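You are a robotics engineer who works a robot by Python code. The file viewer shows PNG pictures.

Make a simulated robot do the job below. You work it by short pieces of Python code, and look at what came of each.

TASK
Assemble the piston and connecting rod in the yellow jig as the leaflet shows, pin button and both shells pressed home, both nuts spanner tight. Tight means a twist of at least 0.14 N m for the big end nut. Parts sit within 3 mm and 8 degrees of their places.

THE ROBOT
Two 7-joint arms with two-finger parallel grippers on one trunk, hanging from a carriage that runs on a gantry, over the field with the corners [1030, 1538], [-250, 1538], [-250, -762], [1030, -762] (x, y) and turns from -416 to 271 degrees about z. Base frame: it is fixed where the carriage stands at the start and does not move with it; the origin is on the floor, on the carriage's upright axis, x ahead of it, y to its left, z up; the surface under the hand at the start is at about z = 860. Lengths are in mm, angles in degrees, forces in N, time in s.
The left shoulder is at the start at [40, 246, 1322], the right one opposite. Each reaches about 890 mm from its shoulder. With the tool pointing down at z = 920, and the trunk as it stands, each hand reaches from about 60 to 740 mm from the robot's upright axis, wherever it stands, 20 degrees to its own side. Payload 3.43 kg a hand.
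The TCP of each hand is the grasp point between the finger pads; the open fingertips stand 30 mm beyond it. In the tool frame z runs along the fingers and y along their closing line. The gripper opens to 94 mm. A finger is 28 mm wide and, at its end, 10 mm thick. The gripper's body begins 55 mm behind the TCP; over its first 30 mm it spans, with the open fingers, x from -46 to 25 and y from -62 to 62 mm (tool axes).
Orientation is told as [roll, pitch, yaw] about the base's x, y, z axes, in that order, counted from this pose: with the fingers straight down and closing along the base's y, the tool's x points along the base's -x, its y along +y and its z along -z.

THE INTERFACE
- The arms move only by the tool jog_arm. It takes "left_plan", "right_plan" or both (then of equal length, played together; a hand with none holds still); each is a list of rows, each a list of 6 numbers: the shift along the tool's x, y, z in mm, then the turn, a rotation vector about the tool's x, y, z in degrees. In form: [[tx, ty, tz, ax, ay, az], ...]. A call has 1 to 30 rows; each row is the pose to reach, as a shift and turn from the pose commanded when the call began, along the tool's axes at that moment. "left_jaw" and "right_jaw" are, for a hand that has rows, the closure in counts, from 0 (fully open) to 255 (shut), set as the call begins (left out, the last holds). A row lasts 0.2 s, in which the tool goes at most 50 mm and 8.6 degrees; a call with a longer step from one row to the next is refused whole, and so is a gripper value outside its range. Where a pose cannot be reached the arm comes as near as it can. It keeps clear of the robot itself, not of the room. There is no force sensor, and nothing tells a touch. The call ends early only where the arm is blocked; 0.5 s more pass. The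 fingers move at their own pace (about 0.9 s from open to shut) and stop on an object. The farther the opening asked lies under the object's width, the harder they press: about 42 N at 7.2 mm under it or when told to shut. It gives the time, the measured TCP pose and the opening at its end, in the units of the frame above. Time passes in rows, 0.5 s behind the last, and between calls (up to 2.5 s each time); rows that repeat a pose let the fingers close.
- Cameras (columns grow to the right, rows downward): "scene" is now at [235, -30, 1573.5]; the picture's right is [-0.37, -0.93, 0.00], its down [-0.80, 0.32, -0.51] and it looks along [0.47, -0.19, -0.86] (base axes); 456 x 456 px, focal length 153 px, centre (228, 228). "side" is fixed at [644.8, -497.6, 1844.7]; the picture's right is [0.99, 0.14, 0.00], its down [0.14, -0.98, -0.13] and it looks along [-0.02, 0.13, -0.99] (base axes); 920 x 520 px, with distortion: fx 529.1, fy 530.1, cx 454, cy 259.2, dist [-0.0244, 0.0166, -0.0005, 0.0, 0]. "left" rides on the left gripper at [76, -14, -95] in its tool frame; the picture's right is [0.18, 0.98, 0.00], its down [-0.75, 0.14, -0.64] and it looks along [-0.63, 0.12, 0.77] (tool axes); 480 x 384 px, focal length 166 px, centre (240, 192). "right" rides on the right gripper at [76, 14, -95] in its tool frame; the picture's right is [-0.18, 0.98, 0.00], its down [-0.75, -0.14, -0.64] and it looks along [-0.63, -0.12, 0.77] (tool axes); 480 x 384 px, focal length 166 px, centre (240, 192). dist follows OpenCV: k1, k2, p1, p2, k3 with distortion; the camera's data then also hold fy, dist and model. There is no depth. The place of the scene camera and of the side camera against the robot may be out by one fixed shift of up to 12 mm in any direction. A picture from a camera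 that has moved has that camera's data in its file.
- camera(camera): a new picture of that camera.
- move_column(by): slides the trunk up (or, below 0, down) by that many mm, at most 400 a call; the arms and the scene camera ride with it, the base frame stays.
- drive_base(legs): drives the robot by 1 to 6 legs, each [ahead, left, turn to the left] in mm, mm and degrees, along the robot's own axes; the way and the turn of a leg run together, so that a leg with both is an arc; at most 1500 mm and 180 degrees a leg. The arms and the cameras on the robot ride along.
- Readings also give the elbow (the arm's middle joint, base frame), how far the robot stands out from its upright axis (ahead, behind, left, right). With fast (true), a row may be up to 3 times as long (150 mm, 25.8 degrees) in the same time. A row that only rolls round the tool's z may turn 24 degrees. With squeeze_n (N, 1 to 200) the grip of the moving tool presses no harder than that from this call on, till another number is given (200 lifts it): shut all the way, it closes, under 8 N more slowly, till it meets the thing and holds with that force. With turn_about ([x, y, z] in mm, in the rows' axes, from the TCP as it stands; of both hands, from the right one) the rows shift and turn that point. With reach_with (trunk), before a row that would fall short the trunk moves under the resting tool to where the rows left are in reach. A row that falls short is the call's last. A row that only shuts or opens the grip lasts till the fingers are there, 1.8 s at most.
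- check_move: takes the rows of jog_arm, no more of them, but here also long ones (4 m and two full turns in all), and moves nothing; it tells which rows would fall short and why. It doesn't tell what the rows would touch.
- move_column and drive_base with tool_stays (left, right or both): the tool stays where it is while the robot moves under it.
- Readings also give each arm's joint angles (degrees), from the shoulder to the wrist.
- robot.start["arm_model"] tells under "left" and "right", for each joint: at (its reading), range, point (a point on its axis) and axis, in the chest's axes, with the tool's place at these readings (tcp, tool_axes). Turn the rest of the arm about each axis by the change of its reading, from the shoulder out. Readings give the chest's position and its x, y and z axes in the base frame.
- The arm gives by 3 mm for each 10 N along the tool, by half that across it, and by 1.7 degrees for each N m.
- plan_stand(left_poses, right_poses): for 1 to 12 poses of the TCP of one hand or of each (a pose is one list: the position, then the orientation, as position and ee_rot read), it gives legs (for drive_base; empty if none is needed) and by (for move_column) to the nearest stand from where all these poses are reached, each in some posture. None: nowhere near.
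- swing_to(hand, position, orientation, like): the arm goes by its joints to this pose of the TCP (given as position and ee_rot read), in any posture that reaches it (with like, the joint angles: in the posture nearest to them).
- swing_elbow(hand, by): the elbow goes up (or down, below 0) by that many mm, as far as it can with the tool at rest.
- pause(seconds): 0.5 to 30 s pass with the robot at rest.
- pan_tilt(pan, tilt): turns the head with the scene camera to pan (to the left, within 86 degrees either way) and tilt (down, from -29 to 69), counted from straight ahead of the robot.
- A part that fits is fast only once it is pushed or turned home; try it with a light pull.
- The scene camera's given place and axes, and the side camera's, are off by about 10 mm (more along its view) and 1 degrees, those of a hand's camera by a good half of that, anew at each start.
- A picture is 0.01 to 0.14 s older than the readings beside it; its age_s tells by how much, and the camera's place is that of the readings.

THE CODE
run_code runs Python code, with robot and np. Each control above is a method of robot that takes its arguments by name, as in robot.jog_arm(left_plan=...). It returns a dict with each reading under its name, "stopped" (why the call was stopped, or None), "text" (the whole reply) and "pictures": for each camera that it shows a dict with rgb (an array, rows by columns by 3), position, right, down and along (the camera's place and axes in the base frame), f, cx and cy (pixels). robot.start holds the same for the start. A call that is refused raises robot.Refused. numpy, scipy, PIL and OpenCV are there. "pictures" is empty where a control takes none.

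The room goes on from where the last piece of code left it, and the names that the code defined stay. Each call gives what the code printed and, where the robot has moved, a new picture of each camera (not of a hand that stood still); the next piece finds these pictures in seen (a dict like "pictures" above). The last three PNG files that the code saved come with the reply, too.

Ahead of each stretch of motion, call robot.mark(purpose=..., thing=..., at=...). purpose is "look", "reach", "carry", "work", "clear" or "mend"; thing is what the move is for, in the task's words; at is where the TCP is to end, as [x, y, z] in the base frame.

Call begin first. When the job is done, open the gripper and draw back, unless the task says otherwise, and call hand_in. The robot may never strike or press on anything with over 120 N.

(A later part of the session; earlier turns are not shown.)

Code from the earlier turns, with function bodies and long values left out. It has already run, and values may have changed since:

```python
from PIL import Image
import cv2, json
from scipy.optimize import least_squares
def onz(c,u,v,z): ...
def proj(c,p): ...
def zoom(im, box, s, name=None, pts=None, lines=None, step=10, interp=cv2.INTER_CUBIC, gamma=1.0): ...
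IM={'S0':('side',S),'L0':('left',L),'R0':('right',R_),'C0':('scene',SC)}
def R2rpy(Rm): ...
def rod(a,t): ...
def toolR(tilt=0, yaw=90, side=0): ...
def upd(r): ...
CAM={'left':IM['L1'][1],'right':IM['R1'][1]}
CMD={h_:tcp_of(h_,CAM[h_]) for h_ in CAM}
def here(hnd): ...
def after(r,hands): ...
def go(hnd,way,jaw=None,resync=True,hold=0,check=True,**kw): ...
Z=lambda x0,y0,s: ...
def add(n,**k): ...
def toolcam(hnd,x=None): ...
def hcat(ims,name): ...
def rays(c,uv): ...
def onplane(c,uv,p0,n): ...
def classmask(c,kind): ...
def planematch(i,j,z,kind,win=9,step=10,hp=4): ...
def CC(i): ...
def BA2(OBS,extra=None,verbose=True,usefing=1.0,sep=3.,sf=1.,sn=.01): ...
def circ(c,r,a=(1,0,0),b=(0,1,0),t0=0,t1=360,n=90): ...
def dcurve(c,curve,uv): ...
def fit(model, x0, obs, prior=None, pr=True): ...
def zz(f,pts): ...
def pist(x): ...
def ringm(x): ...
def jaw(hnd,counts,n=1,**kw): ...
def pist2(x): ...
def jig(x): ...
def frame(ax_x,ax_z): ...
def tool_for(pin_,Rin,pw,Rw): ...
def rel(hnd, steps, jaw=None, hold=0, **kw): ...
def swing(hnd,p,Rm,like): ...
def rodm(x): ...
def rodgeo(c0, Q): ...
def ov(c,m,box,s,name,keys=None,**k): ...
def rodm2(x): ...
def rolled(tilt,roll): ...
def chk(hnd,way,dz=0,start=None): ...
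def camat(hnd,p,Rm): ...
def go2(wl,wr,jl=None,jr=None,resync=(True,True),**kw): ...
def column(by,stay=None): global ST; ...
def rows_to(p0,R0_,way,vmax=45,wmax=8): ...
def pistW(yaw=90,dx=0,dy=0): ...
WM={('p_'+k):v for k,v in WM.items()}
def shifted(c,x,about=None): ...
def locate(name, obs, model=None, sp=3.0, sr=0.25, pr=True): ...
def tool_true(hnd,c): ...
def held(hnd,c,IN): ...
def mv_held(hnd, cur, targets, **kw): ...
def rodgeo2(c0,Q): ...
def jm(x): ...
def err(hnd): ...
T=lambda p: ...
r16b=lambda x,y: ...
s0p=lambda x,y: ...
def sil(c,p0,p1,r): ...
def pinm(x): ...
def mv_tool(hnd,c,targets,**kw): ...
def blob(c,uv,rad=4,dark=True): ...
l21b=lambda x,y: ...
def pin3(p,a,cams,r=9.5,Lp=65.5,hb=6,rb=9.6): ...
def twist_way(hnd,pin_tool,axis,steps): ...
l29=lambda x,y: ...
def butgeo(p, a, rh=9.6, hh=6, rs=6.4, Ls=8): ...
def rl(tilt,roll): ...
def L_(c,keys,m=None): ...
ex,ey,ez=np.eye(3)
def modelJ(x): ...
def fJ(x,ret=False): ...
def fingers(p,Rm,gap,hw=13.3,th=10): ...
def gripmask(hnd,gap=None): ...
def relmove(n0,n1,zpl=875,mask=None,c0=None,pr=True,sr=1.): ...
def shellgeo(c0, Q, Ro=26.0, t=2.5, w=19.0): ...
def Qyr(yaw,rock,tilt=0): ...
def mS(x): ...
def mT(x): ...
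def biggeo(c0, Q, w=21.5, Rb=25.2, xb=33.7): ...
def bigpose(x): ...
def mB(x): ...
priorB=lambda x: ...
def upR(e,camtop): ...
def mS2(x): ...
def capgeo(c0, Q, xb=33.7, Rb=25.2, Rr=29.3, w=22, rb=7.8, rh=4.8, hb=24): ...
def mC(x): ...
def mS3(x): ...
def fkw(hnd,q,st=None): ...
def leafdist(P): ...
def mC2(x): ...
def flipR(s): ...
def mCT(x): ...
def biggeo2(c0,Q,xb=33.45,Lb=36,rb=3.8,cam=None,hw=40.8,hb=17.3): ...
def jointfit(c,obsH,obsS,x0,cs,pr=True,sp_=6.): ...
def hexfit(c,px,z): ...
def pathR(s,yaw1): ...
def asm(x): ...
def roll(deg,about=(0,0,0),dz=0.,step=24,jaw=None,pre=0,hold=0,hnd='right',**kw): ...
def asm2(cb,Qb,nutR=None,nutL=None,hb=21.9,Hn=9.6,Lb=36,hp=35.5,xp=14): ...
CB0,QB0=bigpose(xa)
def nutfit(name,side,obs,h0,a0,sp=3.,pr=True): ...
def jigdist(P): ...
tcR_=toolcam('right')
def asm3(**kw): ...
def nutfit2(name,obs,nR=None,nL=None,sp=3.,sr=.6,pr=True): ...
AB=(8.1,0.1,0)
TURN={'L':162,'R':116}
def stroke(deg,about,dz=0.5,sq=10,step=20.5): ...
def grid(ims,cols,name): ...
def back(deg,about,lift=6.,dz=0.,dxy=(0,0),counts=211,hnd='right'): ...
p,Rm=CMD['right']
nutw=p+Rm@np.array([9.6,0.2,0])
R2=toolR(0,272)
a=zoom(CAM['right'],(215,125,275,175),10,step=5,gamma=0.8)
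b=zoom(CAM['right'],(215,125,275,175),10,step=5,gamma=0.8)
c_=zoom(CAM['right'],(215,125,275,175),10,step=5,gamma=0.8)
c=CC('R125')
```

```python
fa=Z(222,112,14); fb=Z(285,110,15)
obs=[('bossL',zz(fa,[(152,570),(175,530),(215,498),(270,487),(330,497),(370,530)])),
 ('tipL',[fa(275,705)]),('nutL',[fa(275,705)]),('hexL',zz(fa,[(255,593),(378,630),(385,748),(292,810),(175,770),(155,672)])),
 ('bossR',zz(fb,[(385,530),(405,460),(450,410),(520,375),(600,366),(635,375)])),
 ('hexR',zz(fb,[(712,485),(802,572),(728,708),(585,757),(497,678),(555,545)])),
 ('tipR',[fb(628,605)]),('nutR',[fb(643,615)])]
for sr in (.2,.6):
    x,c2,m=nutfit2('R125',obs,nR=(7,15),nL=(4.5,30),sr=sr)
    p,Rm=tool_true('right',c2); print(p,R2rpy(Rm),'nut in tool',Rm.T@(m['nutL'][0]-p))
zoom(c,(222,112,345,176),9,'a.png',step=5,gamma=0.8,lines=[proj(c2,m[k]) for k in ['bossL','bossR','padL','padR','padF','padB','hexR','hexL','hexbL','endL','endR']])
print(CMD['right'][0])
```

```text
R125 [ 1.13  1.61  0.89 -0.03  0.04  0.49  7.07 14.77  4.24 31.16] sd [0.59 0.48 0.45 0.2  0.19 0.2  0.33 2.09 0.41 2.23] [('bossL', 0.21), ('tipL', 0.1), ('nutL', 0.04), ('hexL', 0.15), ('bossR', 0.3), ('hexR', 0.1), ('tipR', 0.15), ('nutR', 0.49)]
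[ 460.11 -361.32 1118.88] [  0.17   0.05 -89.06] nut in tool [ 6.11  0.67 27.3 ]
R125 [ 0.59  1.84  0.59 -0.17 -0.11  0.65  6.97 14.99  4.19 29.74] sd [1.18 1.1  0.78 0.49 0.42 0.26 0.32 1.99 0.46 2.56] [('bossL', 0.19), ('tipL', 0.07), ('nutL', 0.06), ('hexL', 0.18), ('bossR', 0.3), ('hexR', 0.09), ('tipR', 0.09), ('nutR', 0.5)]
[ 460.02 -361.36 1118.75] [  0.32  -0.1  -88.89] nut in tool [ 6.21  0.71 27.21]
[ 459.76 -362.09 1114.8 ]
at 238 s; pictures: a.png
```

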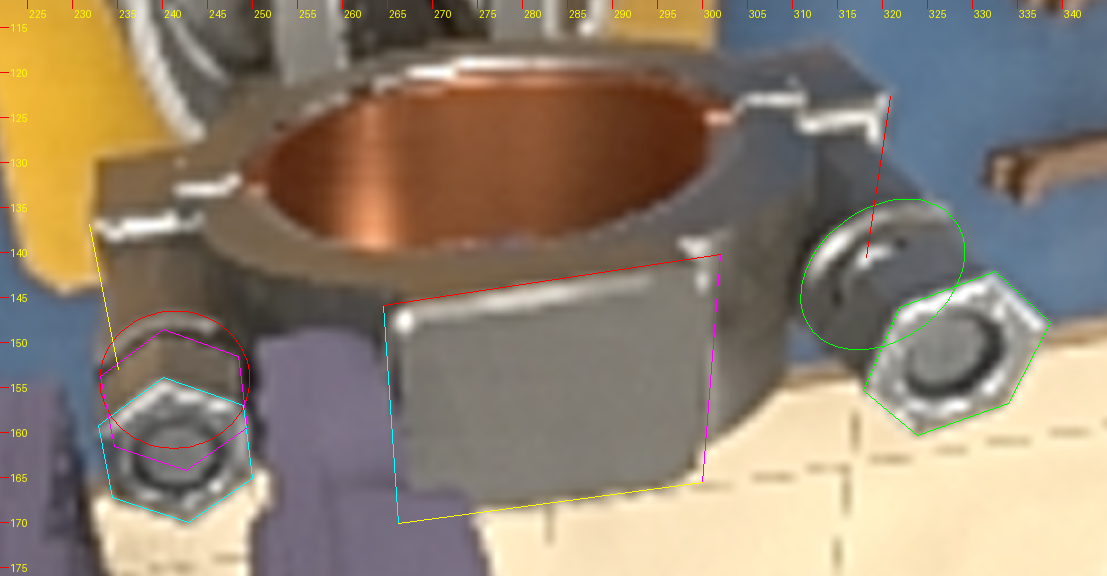

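```python
x,c2,m=nutfit2('R125',obs,nR=(7,15),nL=(4.5,30),sr=.2,pr=False)
pts=zz(fa,[(318,375),(345,402),(400,422),(470,436),(560,448),(600,452),(628,497)])+zz(fb,[(412,345),(350,380),(290,408),(225,437),(226,495),(415,290)])
P,t=onplane(c2,np.array(pts),CB0+QB0@[0,11,0],QB0[:,1]); Lc=(P-CB0)@QB0
for q in Lc: print(q.round(1),np.hypot(q[0],q[2]).round(1))
pts=zz(fa,[(410,270),(430,320),(520,372),(640,390),(800,380)])+zz(fb,[(232,270),(190,335),(100,385)])
P,t=onplane(c2,np.array(pts),CB0+QB0@[0,11,0],QB0[:,1]); Lc=(P-CB0)@QB0
print('bore',[(q[[0,2]].round(1),np.hypot(q[0],q[2]).round(1)) for q in Lc])
# fingertip outline in the tool frame
for uv in zz(fa,[(398,525),(470,512),(540,510),(580,535),(600,600),(635,750)]):
    print(onz(tcR_,*uv,30).round(1), onplane(tcR_,np.array([uv]),[13.3,0,0],[1,0,0])[0].round(1))
```

```text
[-28.8  11.   15.4] 32.7
[-27.3  11.   20.2] 33.9
[-24.1  11.   24.4] 34.3
[-20.3  11.   27.9] 34.4
[-15.5  11.   31.3] 34.9
[-13.4  11.   32.6] 35.3
[-12.6  11.   38.7] 40.7
[24.9 11.  25.4] 35.6
[20.8 11.  28.6] 35.3
[17.1 11.  30.8] 35.3
[13.2 11.  33.1] 35.6
[11.5 11.  39.6] 41.2
[27.4 11.  18.3] 33.0
bore [(array([-22.2,   0.1]), np.float64(22.2)), (array([-21.4,   9.4]), np.float64(23.4)), (array([-16.7,  19.8]), np.float64(25.9)), (array([-10.2,  25.2]), np.float64(27.1)), (array([-1.4, 27.2]), np.float64(27.3)), (array([19.6, 11.2]), np.float64(22.6)), (array([15.1, 19.5]), np.float64(24.7)), (array([ 9.1, 24.3]), np.float64(25.9))]
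[14.7  9.3 30. ] [[13.3  9.3 32.8]]
[14.7 13.4 30. ] [[13.3 13.5 32.9]]
[14.1 17.3 30. ] [[13.3 17.4 31.6]]
[12.2 19.4 30. ] [[13.3 19.3 27.8]]
[ 7.9 20.2 30. ] [[13.3 19.4 20.1]]
[-2.5 21.5 30. ] [[13.3 19.2  4.9]]
at 238 s; pictures: none, as the robot has not moved
```

```python
AB=(9.6,0.2,0)
r=rel('right',[((0,-1.3,3.6),5)])
a=zoom(CAM['right'],(215,125,275,175),10,step=5,gamma=0.8)
grid([a],1,'a.png')
for z in (26,27): print(onz(tcR_,241.3,160,z))
```

```text
R126 t 238.3 stop None tcp [ 457.64 -365.8  1118.68] rpy [  0.12  -0.   -89.71] err [-2.12 -2.41  0.28] [-0.   -0.12  0.29] gap 16.4 q [82.4, -7.9, -123.8, 82.4, -56.9, -3.4, 0.8]
[ 8.98  0.95 26.  ]
[ 8.43  0.87 27.  ]
at 238 s; pictures: scene, side, a.png
```

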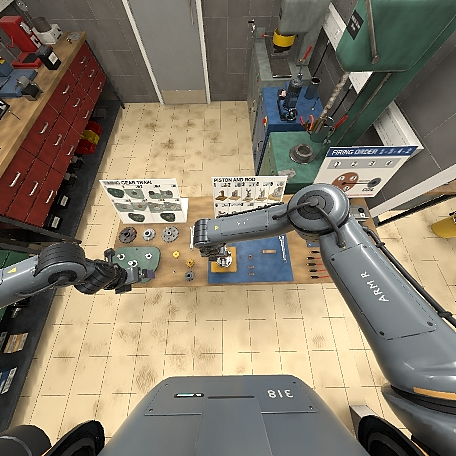

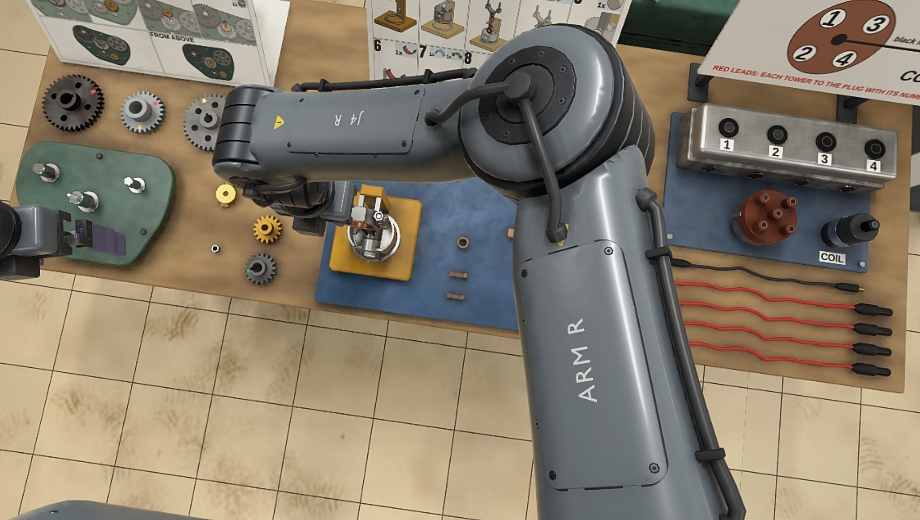

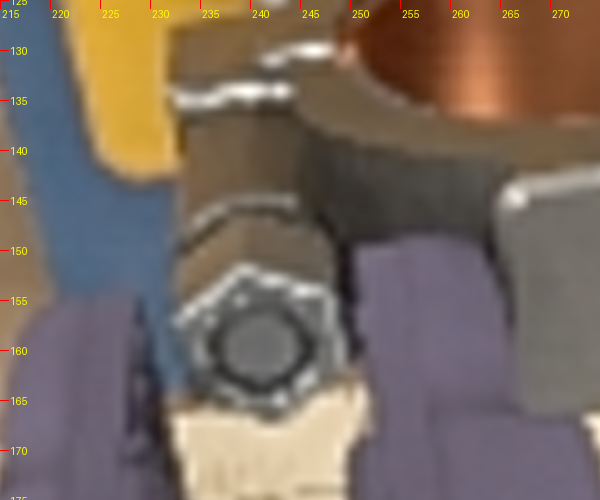

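```python
AB=(9.0,0.3,0)
def nz(): return zoom(CAM['right'],(215,125,275,175),8,step=5,gamma=0.8)
r=stroke(155,AB,dz=0.6,step=23); TURN['L']+=155; b=nz()
r=back(120,AB,lift=5.,dz=1.3,counts=212); c_=nz()
grid([b,c_],2,'a.png'); print(CMD['right'][0],TURN)
```

```text
R127 t 241.2 stop None tcp [ 456.63 -345.58 1117.33] rpy [ -0.     0.22 115.22] err [ 0.11  0.52 -0.47] [-0.2  -0.1   0.22] gap 12.7 q [66.5, -2.2, -100.4, 73.0, -74.1, -19.5, 139.1]
R128 t 243.5 stop None tcp [ 453.57 -361.55 1117.06] rpy [  -0.04    0.2  -124.52] err [-1.08  0.04  0.56] [ 0.19 -0.08  0.48] gap 15.9 q [81.3, -8.4, -123.0, 80.5, -57.5, -3.8, 34.5]
[ 454.65 -361.59 1116.5 ] {'L': 685, 'R': 116}
at 244 s; pictures: scene, right, side, a.png
```

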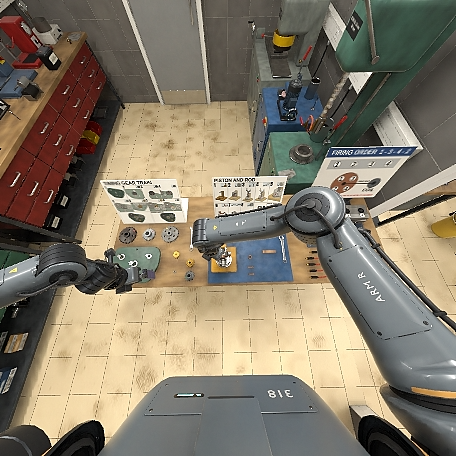

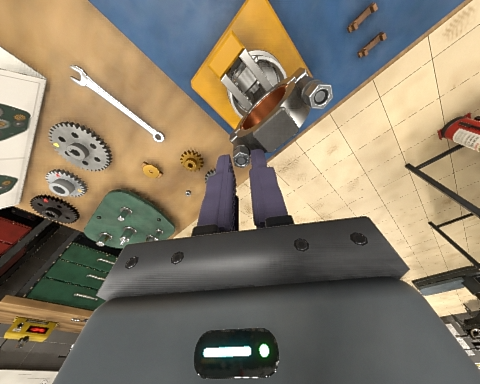

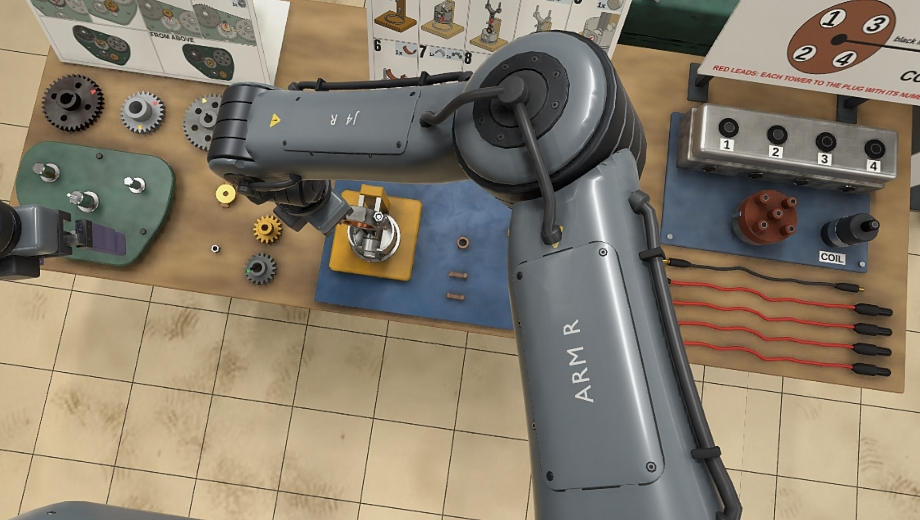

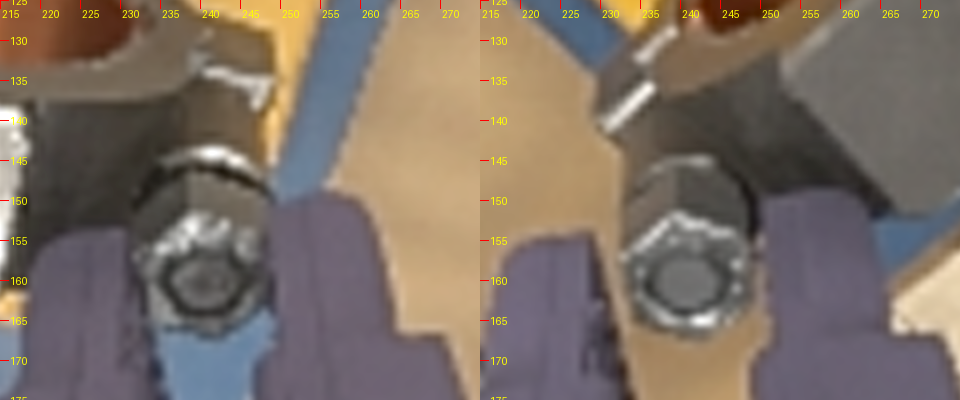

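```python
def cycles(n,side,deg=120,zs=None,sq=10,lift=4.5):
    ims=[]
    for i in range(n):
        r=stroke(deg,AB,dz=deg*1.25/360,step=23,sq=sq); TURN[side]+=deg; ims.append(nz())
        if r['right_finger_gap']>13.2 or r['stopped'] or r['right_finger_gap']<11: print('STOP: gap',r['right_finger_gap']); break
        r=back(deg,AB,lift=lift,dz=CMD['right'][0][2]-zs,counts=212); ims.append(nz())
        if r['stopped']: break
    grid(ims[0::2]+ims[1::2],(len(ims)+1)//2,'a.png'); print(CMD['right'][0],TURN)
cycles(3,'L',zs=1116.2)
```

```text
R129 t 246.0 stop None tcp [ 454.44 -346.06 1116.32] rpy [ -0.07  -0.27 115.11] err [-2.08  0.04  0.23] [0.28 0.05 0.11] gap 12.9 q [64.9, -1.8, -98.4, 72.8, -75.1, -21.9, 138.1]
R130 t 248.2 stop None tcp [ 453.65 -361.81 1116.7 ] rpy [   0.03    0.02 -124.67] err [-1.   -0.22  0.5 ] [ 0.01 -0.03  0.33] gap 15.6 q [81.2, -8.4, -122.9, 80.4, -57.6, -3.6, 34.5]
R131 t 250.4 stop None tcp [ 456.13 -345.75 1115.61] rpy [ -0.15   0.06 115.23] err [-0.39  0.36 -0.17] [ 0.01 -0.16  0.23] gap 12.8 q [65.4, -2.0, -99.3, 72.6, -74.7, -21.0, 138.2]
R132 t 252.6 stop None tcp [ 454.34 -361.97 1116.99] rpy [   0.14    0.09 -124.5 ] err [-0.31 -0.38  0.79] [ 0.   -0.17  0.5 ] gap 15.6 q [81.3, -8.3, -122.8, 80.6, -57.8, -3.6, 34.4]
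R133 t 255.1 stop None tcp [ 455.36 -345.95 1116.26] rpy [ -0.26   0.12 115.14] err [-1.16  0.15  0.47] [ 0.   -0.28  0.14] gap 12.5 q [65.5, -2.3, -99.3, 72.3, -74.8, -20.9, 138.3]
R134 t 257.4 stop None tcp [ 454.46 -363.04 1117.66] rpy [   0.01   -0.09 -124.65] err [-0.19 -1.46  1.46] [-0.08  0.04  0.35] gap 15.5 q [81.2, -8.1, -123.0, 80.7, -57.4, -3.7, 34.5]
[ 454.65 -361.59 1116.2 ] {'L': 1045, 'R': 116}
at 257 s; pictures: scene, side, a.png
```

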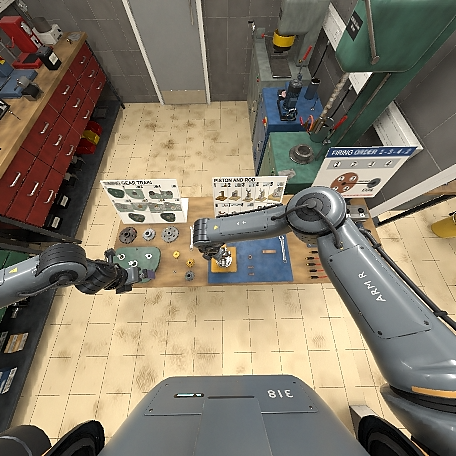

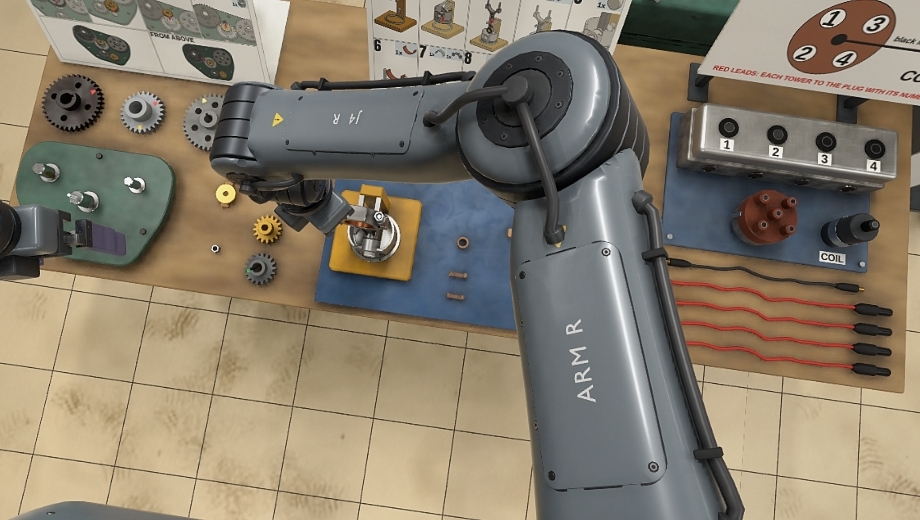

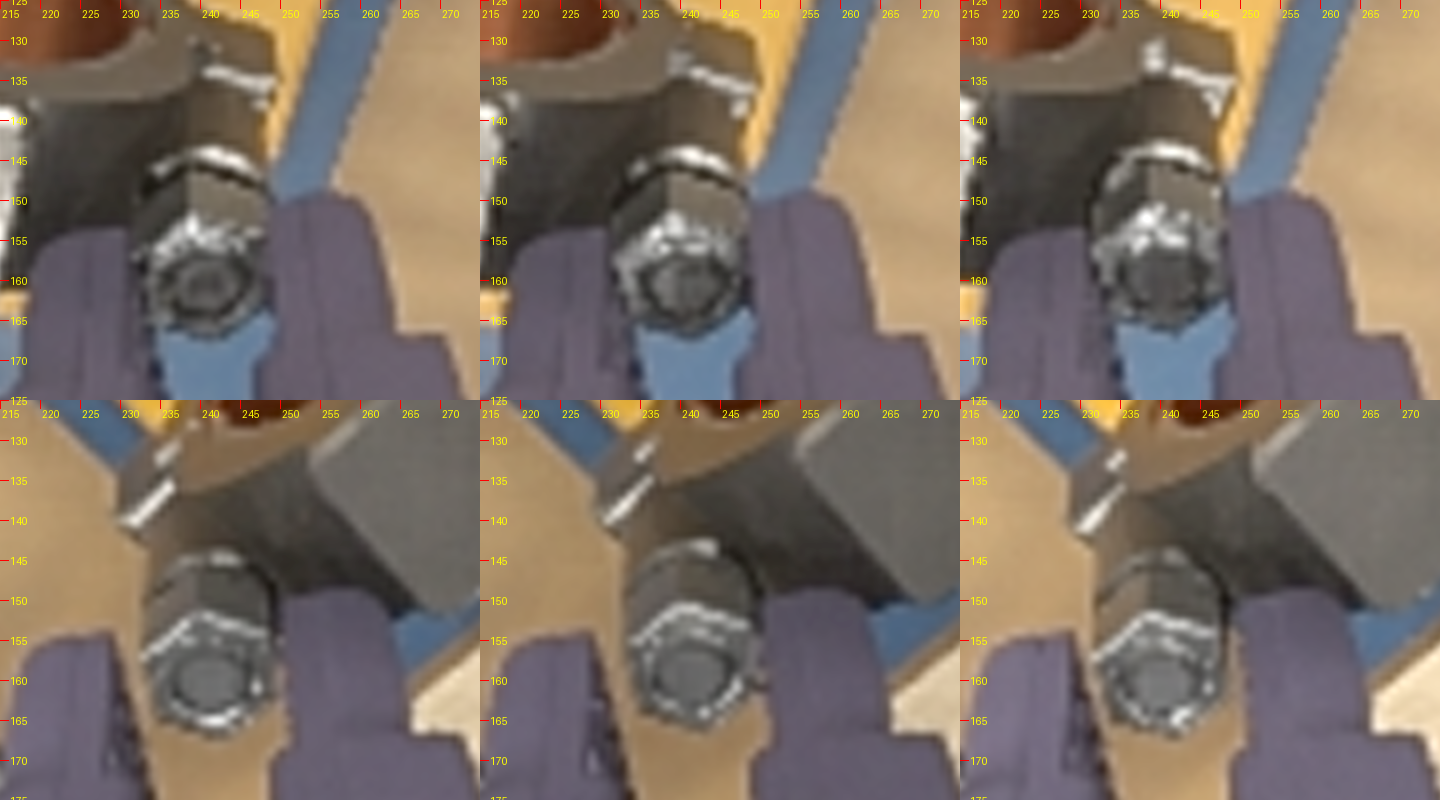

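```python
cycles(3,'L',zs=1115.6,sq=6,lift=4.)
```

```text
R135 t 260.1 stop None tcp [ 455.62 -346.99 1116.11] rpy [ -0.11   0.2  115.2 ] err [-0.9  -0.89  0.33] [-0.13 -0.18  0.2 ] gap 12.7 q [65.6, -2.1, -99.6, 72.6, -74.4, -20.6, 138.4]
R136 t 262.3 stop None tcp [ 454.24 -362.21 1116.83] rpy [  -0.05    0.02 -124.78] err [-0.41 -0.63  1.23] [0.05 0.03 0.22] gap 15.8 q [81.1, -8.3, -123.0, 80.5, -57.4, -3.8, 34.6]
R137 t 265.0 stop None tcp [ 455.76 -346.03 1114.72] rpy [  0.01  -0.13 114.77] err [-0.76  0.07 -0.46] [ 0.12  0.07 -0.23] gap 12.8 q [65.5, -2.0, -99.6, 72.8, -74.2, -21.0, 138.8]
R138 t 267.2 stop None tcp [ 453.34 -361.32 1115.39] rpy [   0.09   -0.06 -124.6 ] err [-1.31  0.26 -0.21] [-0.09 -0.04  0.4 ] gap 16.1 q [80.5, -8.0, -122.3, 80.1, -58.1, -4.2, 33.8]
R139 t 269.9 stop None tcp [ 455.42 -344.72 1116.53] rpy [ -0.44  -0.06 114.98] err [-1.1   1.38  1.35] [ 0.24 -0.37 -0.02] gap 12.6 q [64.8, -2.1, -98.4, 72.3, -75.2, -22.0, 138.0]
R140 t 272.0 stop None tcp [ 454.07 -361.97 1116.12] rpy [   0.07   -0.07 -124.65] err [-0.58 -0.38  0.52] [-0.1  -0.02  0.35] gap 15.6 q [80.6, -8.2, -122.7, 80.0, -57.7, -3.9, 34.0]
[ 454.65 -361.59 1115.6 ] {'L': 1405, 'R': 116}
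at 272 s; pictures: scene, side, a.png
```

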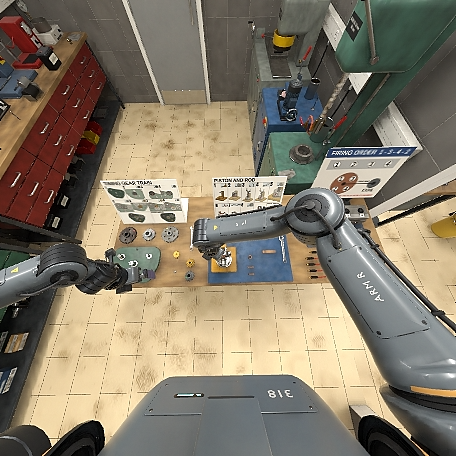

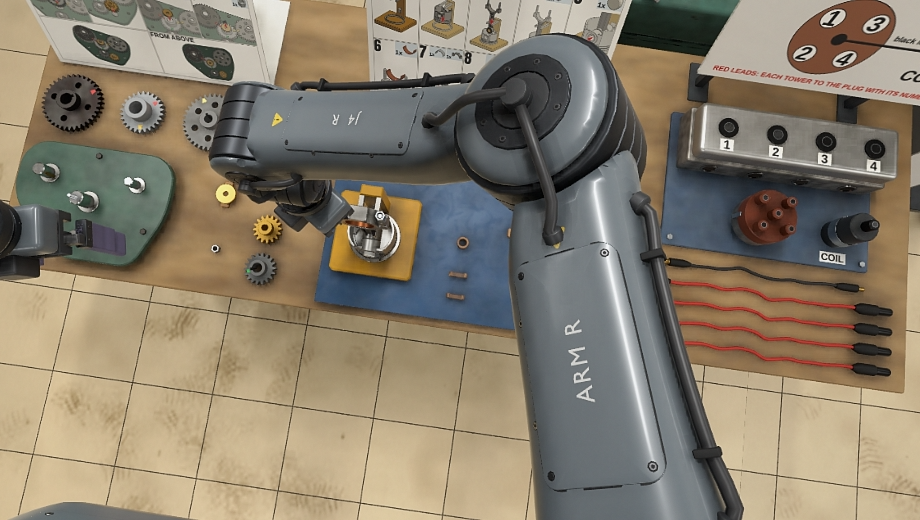

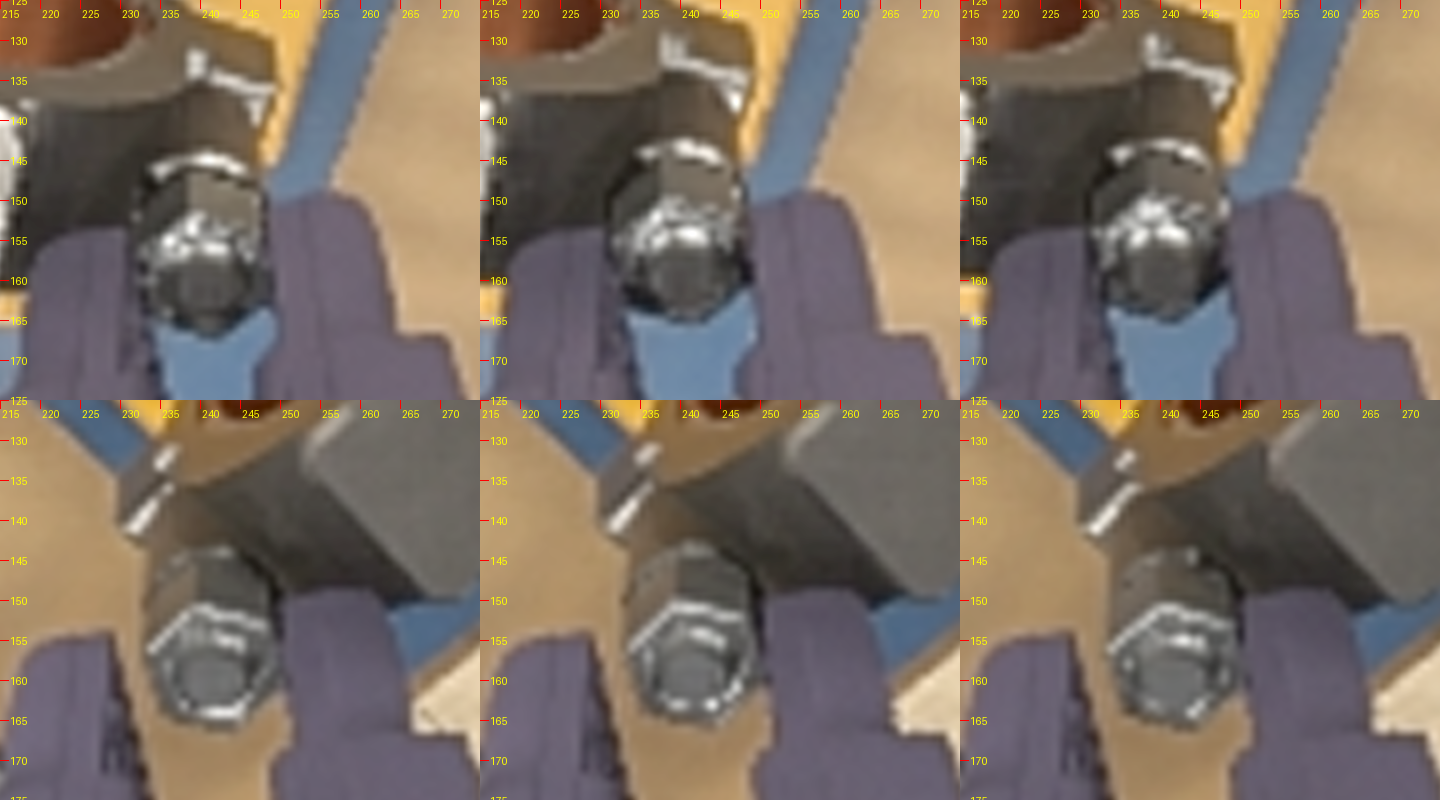

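```python
def gray(n): return cv2.cvtColor(np.ascontiguousarray(IM[n][1]['rgb']),cv2.COLOR_RGB2GRAY).astype(np.float32)
from scipy.ndimage import map_coordinates,gaussian_filter
def shiftof(n0,n1,box,mask=None,x0=None):
    a=gaussian_filter(gray(n0),.7); b=gaussian_filter(gray(n1),.7); X,Y=np.meshgrid(np.arange(box[0],box[2]),np.arange(box[1],box[3]))
    if mask is not None: k=mask(X,Y); X,Y=X[k],Y[k]
    A=a[Y,X].ravel(); best=None
    for dx in (-2,0,2):
        for dy in (-2,0,2):
            s=least_squares(lambda x:(map_coordinates(b,[Y.ravel()+x[1],X.ravel()+x[0]],order=3)*x[2]+x[3]-A),[dx,dy,1,0],loss='soft_l1',f_scale=5,diff_step=None,x_scale=[1,1,.1,10])
            if best is None or s.cost<best.cost: best=s
    return best.x[:2]
ns=['R128','R130','R132','R134','R136','R138','R140']
for n in ns:
    f_=shiftof('R136',n,(227,133,239,145)); t_=shiftof('R136',n,(233,149,248,158),mask=lambda X,Y:(np.abs(Y-(150.7+np.where(X<239,(239-X)*.85,(X-239)*.3)))<2))
    print(n,'flange',f_.round(2),'nut edge',t_.round(2),'rel',(t_-f_).round(2))
grid([zoom(CC(n),(226,132,256,170),12,step=5,gamma=0.8) for n in ns],4,'a.png')
```

```text
R128 flange [-0.04 -0.75] nut edge [-0.5   1.17] rel [-0.46  1.91]
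R130 flange [ 0.01 -0.73] nut edge [0.   0.54] rel [-0.01  1.27]
R132 flange [-0.29 -1.13] nut edge [ 0.07 -0.13] rel [0.35 0.99]
R134 flange [-0.91 -0.07] nut edge [-1.84  0.7 ] rel [-0.93  0.77]
R136 flange [0. 0.] nut edge [0. 0.] rel [0. 0.]
R138 flange [ 0.   -0.11] nut edge [ 0.38 -0.65] rel [ 0.38 -0.54]
R140 flange [0.05 0.06] nut edge [ 0.11 -0.33] rel [ 0.06 -0.4 ]
at 272 s; pictures: a.png
```

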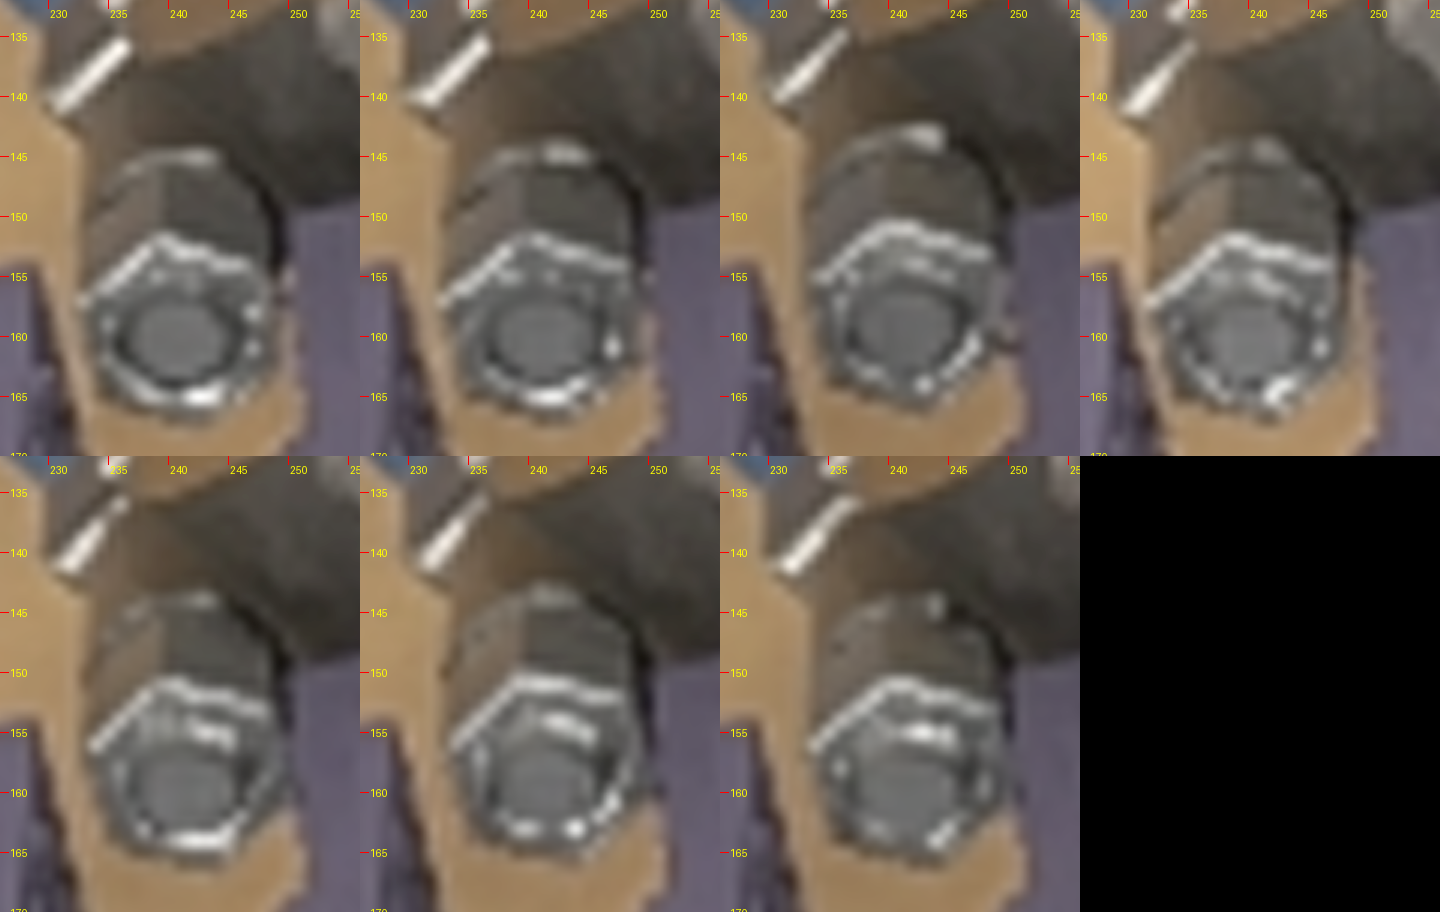

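```python
def yawnow(): return R2rpy(CMD['right'][1])[2]%360
def finals(n,side,ymax,zs,sq=6,lift=3.5):
    ims=[]
    for i in range(n):
        r=stroke(90,AB,dz=0.3,step=23,sq=sq); TURN[side]+=90; ims.append(zoom(CAM['right'],(200,110,290,180),5,step=10,gamma=0.8))
        if r['right_finger_gap']>13.2 or r['stopped'] or r['right_finger_gap']<11: print('STOP: gap',r['right_finger_gap']); break
        y=yawnow(); d=120 if (ymax+2-y)%360>=120 else 60
        r=back(d,AB,lift=lift,dz=CMD['right'][0][2]-zs,counts=212); ims.append(zoom(CAM['right'],(200,110,290,180),5,step=10,gamma=0.8))
        if r['stopped']: break
    grid(ims[0::2]+ims[1::2],(len(ims)+1)//2,'a.png'); print(CMD['right'][0],yawnow(),TURN)
finals(3,'L',235,1115.2)
```

```text
R141 t 274.1 stop None tcp [ 451.8  -349.44 1116.17] rpy [ -0.07   0.14 145.31] err [-1.05 -0.46  0.87] [-0.02 -0.16  0.31] gap 14.8 q [68.6, -3.4, -104.1, 73.6, -71.8, -17.0, 111.1]
STOP: gap 14.8
[ 452.86 -348.98 1115.3 ] 145.0 {'L': 1495, 'R': 116}
at 274 s; pictures: scene, right, side, a.png
```

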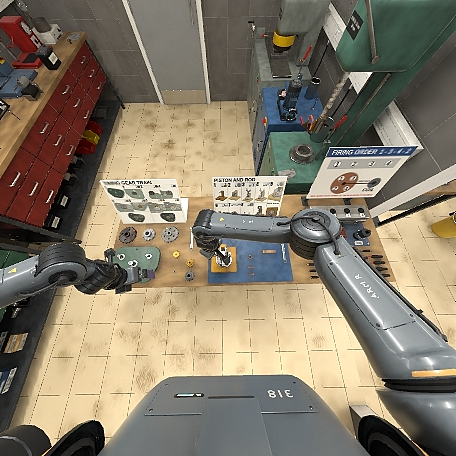

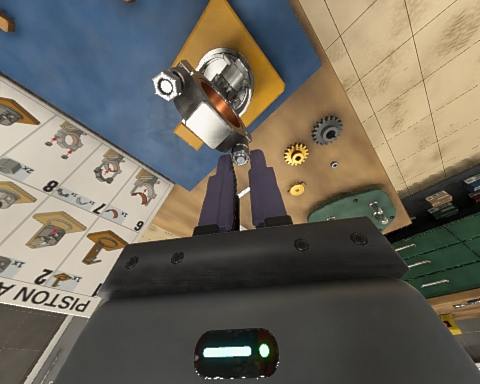

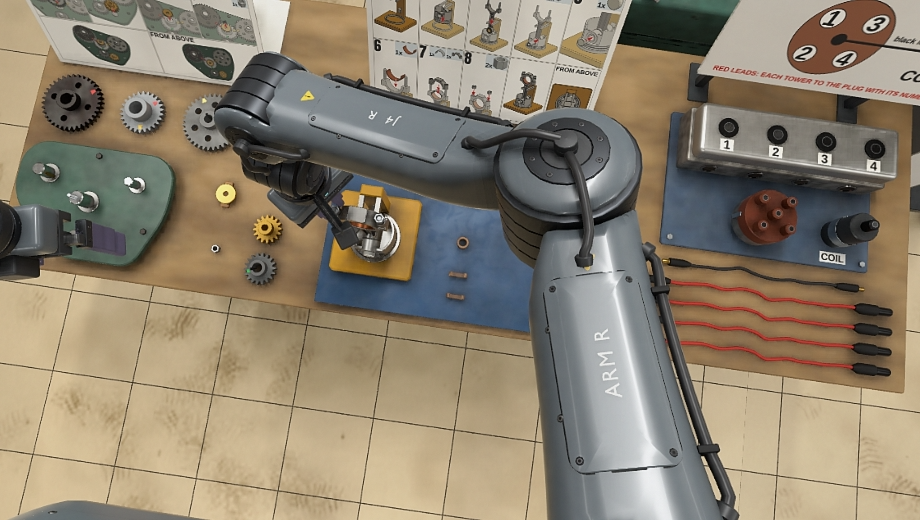

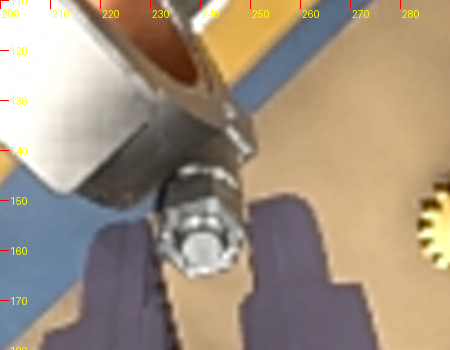

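```python
c=CC('R141'); m=asm3(nutR=(7,15),nutL=(0,30))
zoom(c,(140,30,290,180),6.5,'a.png',step=10,gamma=0.9,lines=[proj(c,m[k]) for k in ['padL','padR','padF','padB','hexR','hexL']]+[proj(c,WM['p_rim'])])
SIDE141=seen['side']
zoom(seen['side'],(335,175,425,275),9,'b.png')
```

```text
at 274 s; pictures: a.png, b.png
```

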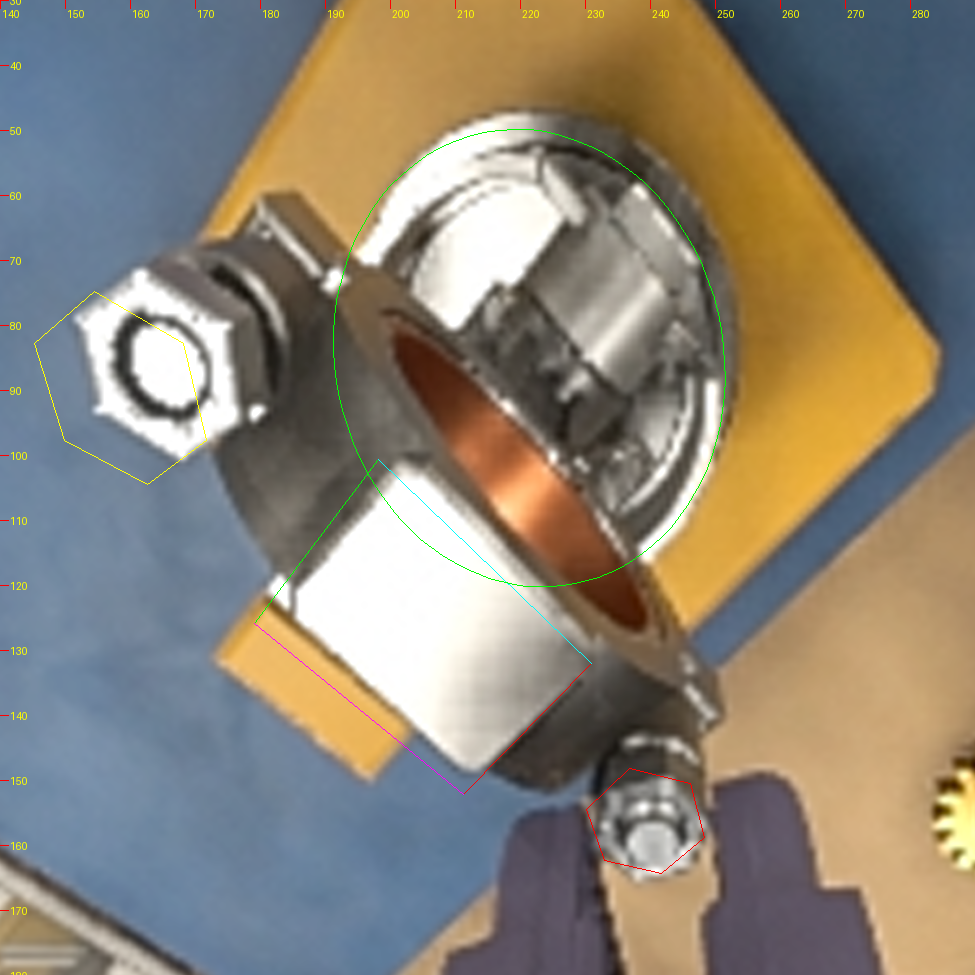

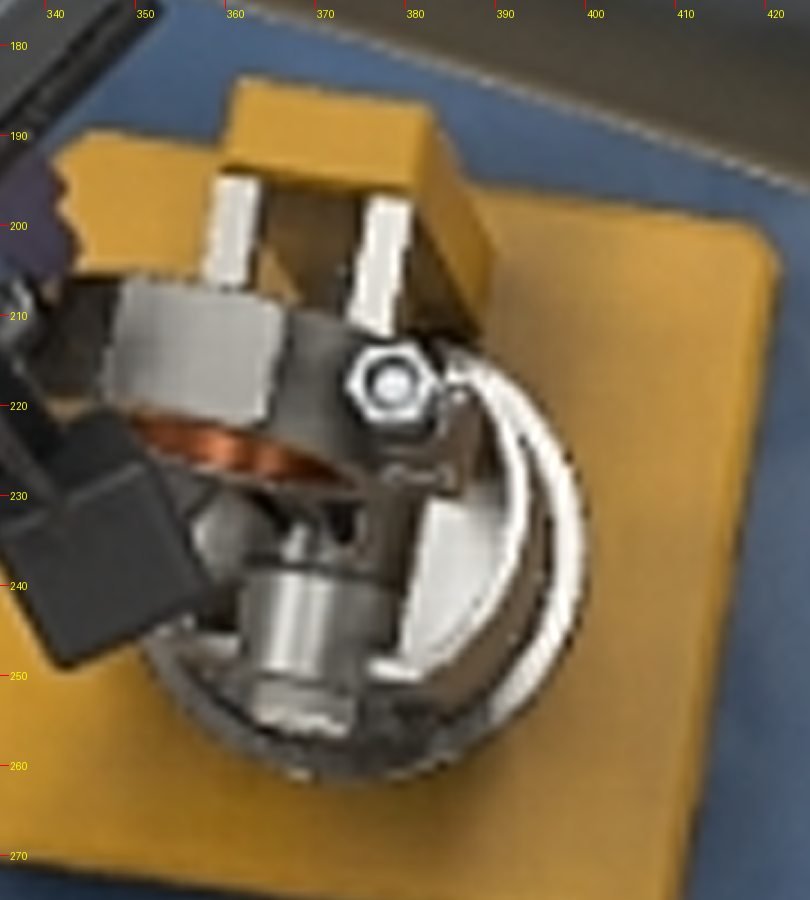

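```python
ABR=(-9.0,0.3,0)
R2=toolR(0,251); bR=np.array([527.4,-358.5,0])+[-1.0,0,0]
pt=bR-R2@np.array(ABR); pt[2]=1128.5
robot.mark(purpose='reach',thing='big end nut',at=[pt[0],pt[1],1120.5])
p,Rm=CMD['right']
way=[(p+[0,0,15],Rm,15),(np.r_[(p[:2]+pt[:2])/2,1135],toolR(0,198),45,18),(pt,R2,45,18)]
rows=[[0.]*6]+rows_to(p,Rm,way)+[rows_to(p,Rm,way)[-1]]
print(len(rows),robot.check_move(right_plan=rows)['text'])
r=robot.jog_arm(right_plan=rows,right_jaw=206,fast=True); CMD['right']=(pt,R2); r=after(r,['right'])
c=CAM['right']
zoom(c,(150,110,290,210),7,'a.png',step=10,gamma=0.9)
```

```text
9 every row is in reach
R142 t 276.4 stop None tcp [ 527.74 -350.4  1129.34] rpy [  -0.12   -0.12 -108.72] err [-1.3  -0.51  0.84] [-0.08  0.16  0.28] gap 17.6 q [84.0, 3.8, -123.3, 90.9, -56.3, -6.4, 15.2]
at 276 s; pictures: scene, right, side, a.png
```

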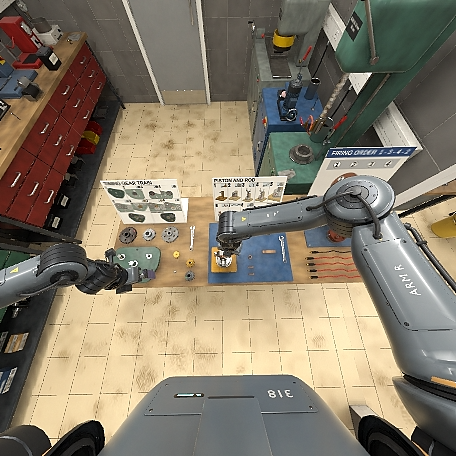

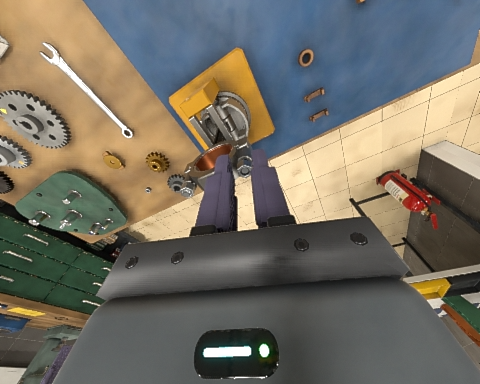

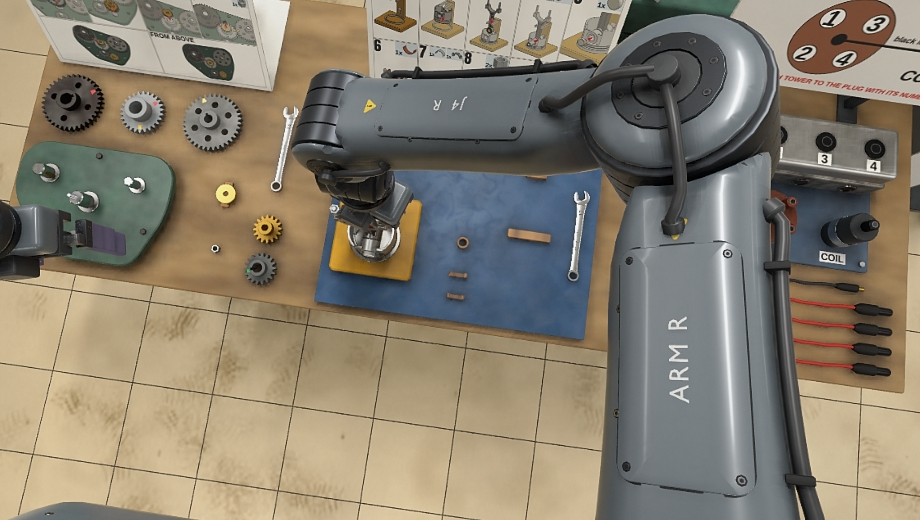

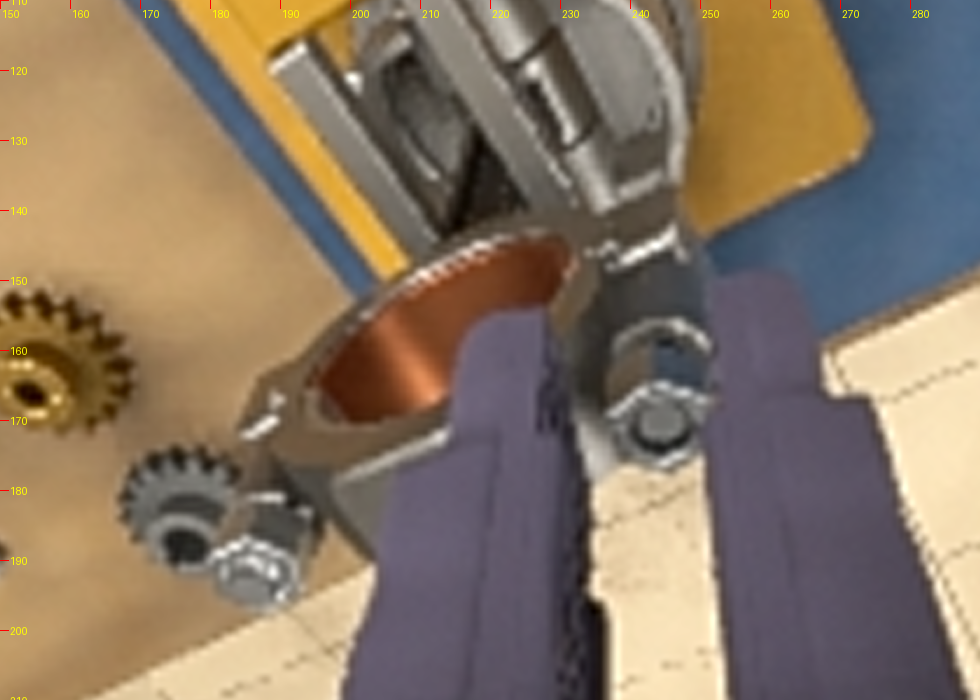

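```python
c=CC('R142')
grid([zoom(c,(228,140,262,182),20,step=5,gamma=0.8),zoom(c,(170,160,204,202),20,step=5,gamma=0.8)],2,'a.png')
```

```text
at 276 s; pictures: a.png
```

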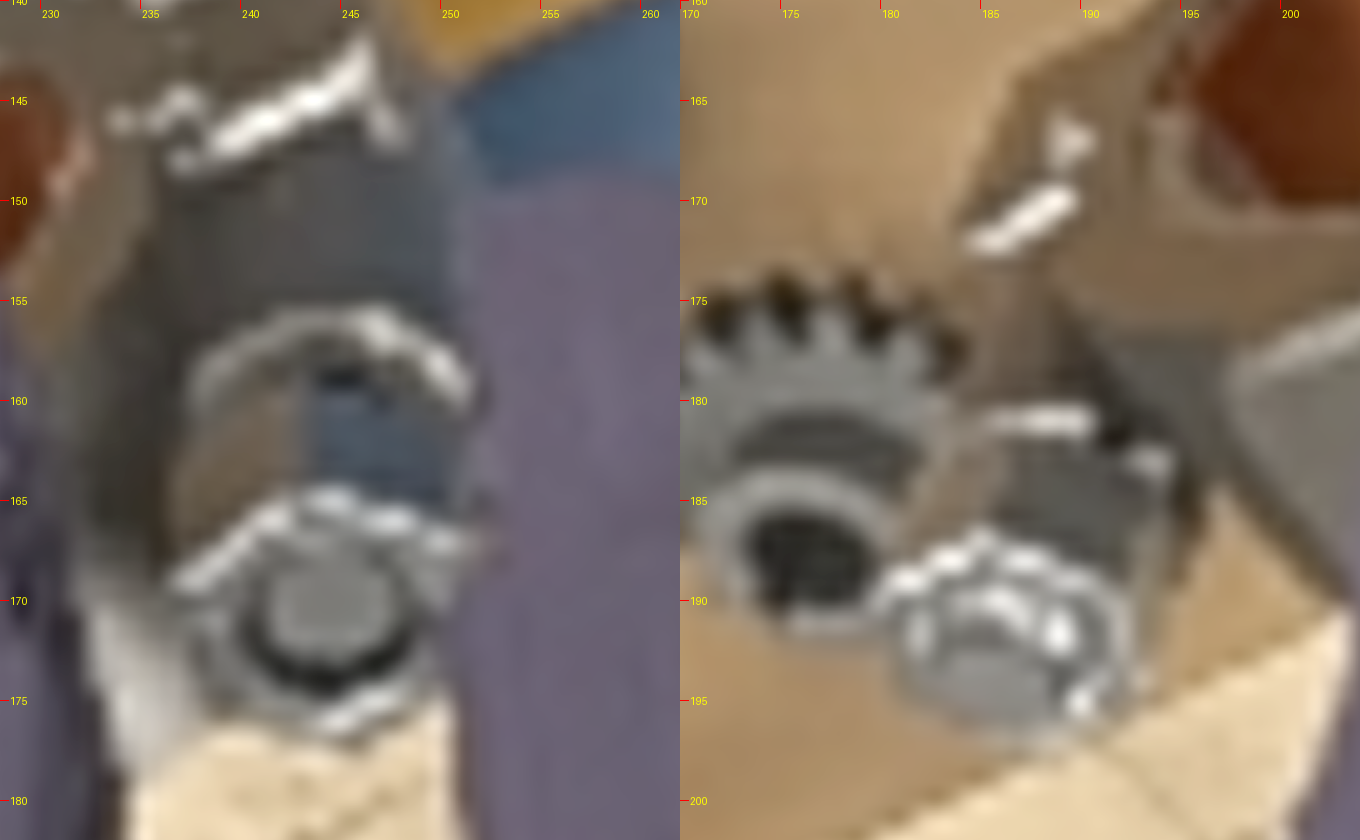

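```python
fa=Z(228,140,20); fb=Z(170,160,20)
nR=onz(tcR_,*fa(325,620),34.3); nL=onz(tcR_,*fb(1010-680,645),1129.3-1087.4)
print(nR,nL,np.linalg.norm((nR-nL)[:2]))
p,Rm=here('right'); dW=Rm@(nR-nL); print('twist',np.degrees(np.arctan2(dW[1],dW[0])), p+Rm@nR, p+Rm@nL)
print(hexfit(tcR_,zz(fa,[(325,490),(478,540),(335,745),(170,588)]),34.3))
P=np.array([onz(tcR_,*uv,34.3) for uv in zz(fa,[(325,490),(478,540),(335,745),(170,588)])])-nR
print(np.degrees(np.arctan2(P[:,1],P[:,0])),np.linalg.norm(P,axis=1))
print(proj(tcR_,np.array([[-9,0.3,26.]])))
```

```text
[-7.07  0.97 34.3 ] [-26.9  -63.65  41.9 ] 67.5898852091238
twist -1.6532131406664519 [ 526.3  -357.46 1095.05] [ 458.72 -355.51 1087.63]
(array([-5.67,  1.28, 34.3 ]), np.float64(6.941602079762445), np.float64(9.774066578773036))
[   9.27   68.51 -174.6   -65.78] [6.72 7.87 6.87 7.16]
[[244.13 178.19]]
at 276 s; pictures: none, as the robot has not moved
```

```python
p,Rm=CMD['right']; nutw=p+Rm@np.array([nR[0],nR[1],0]); R2=toolR(0,252)
pt=nutw-R2@np.array(ABR); pt[2]=1120.4
r=go('right',[(pt+[0,0,5],R2,5),(pt,R2,5)],resync=False)
def nz(): return zoom(CAM['right'],(215,145,275,195),8,step=5,gamma=0.8)
nz().save('a.png')
```

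```text
R143 t 277.2 stop None tcp [ 528.87 -347.9  1120.51] rpy [   0.03   -0.13 -107.82] err [-1.29  0.34  0.11] [-0.13  0.01  0.18] gap 17.6 q [83.3, 3.6, -124.0, 89.7, -55.5, -6.4, 13.4]
at 277 s; pictures: scene, right, side, a.png
```

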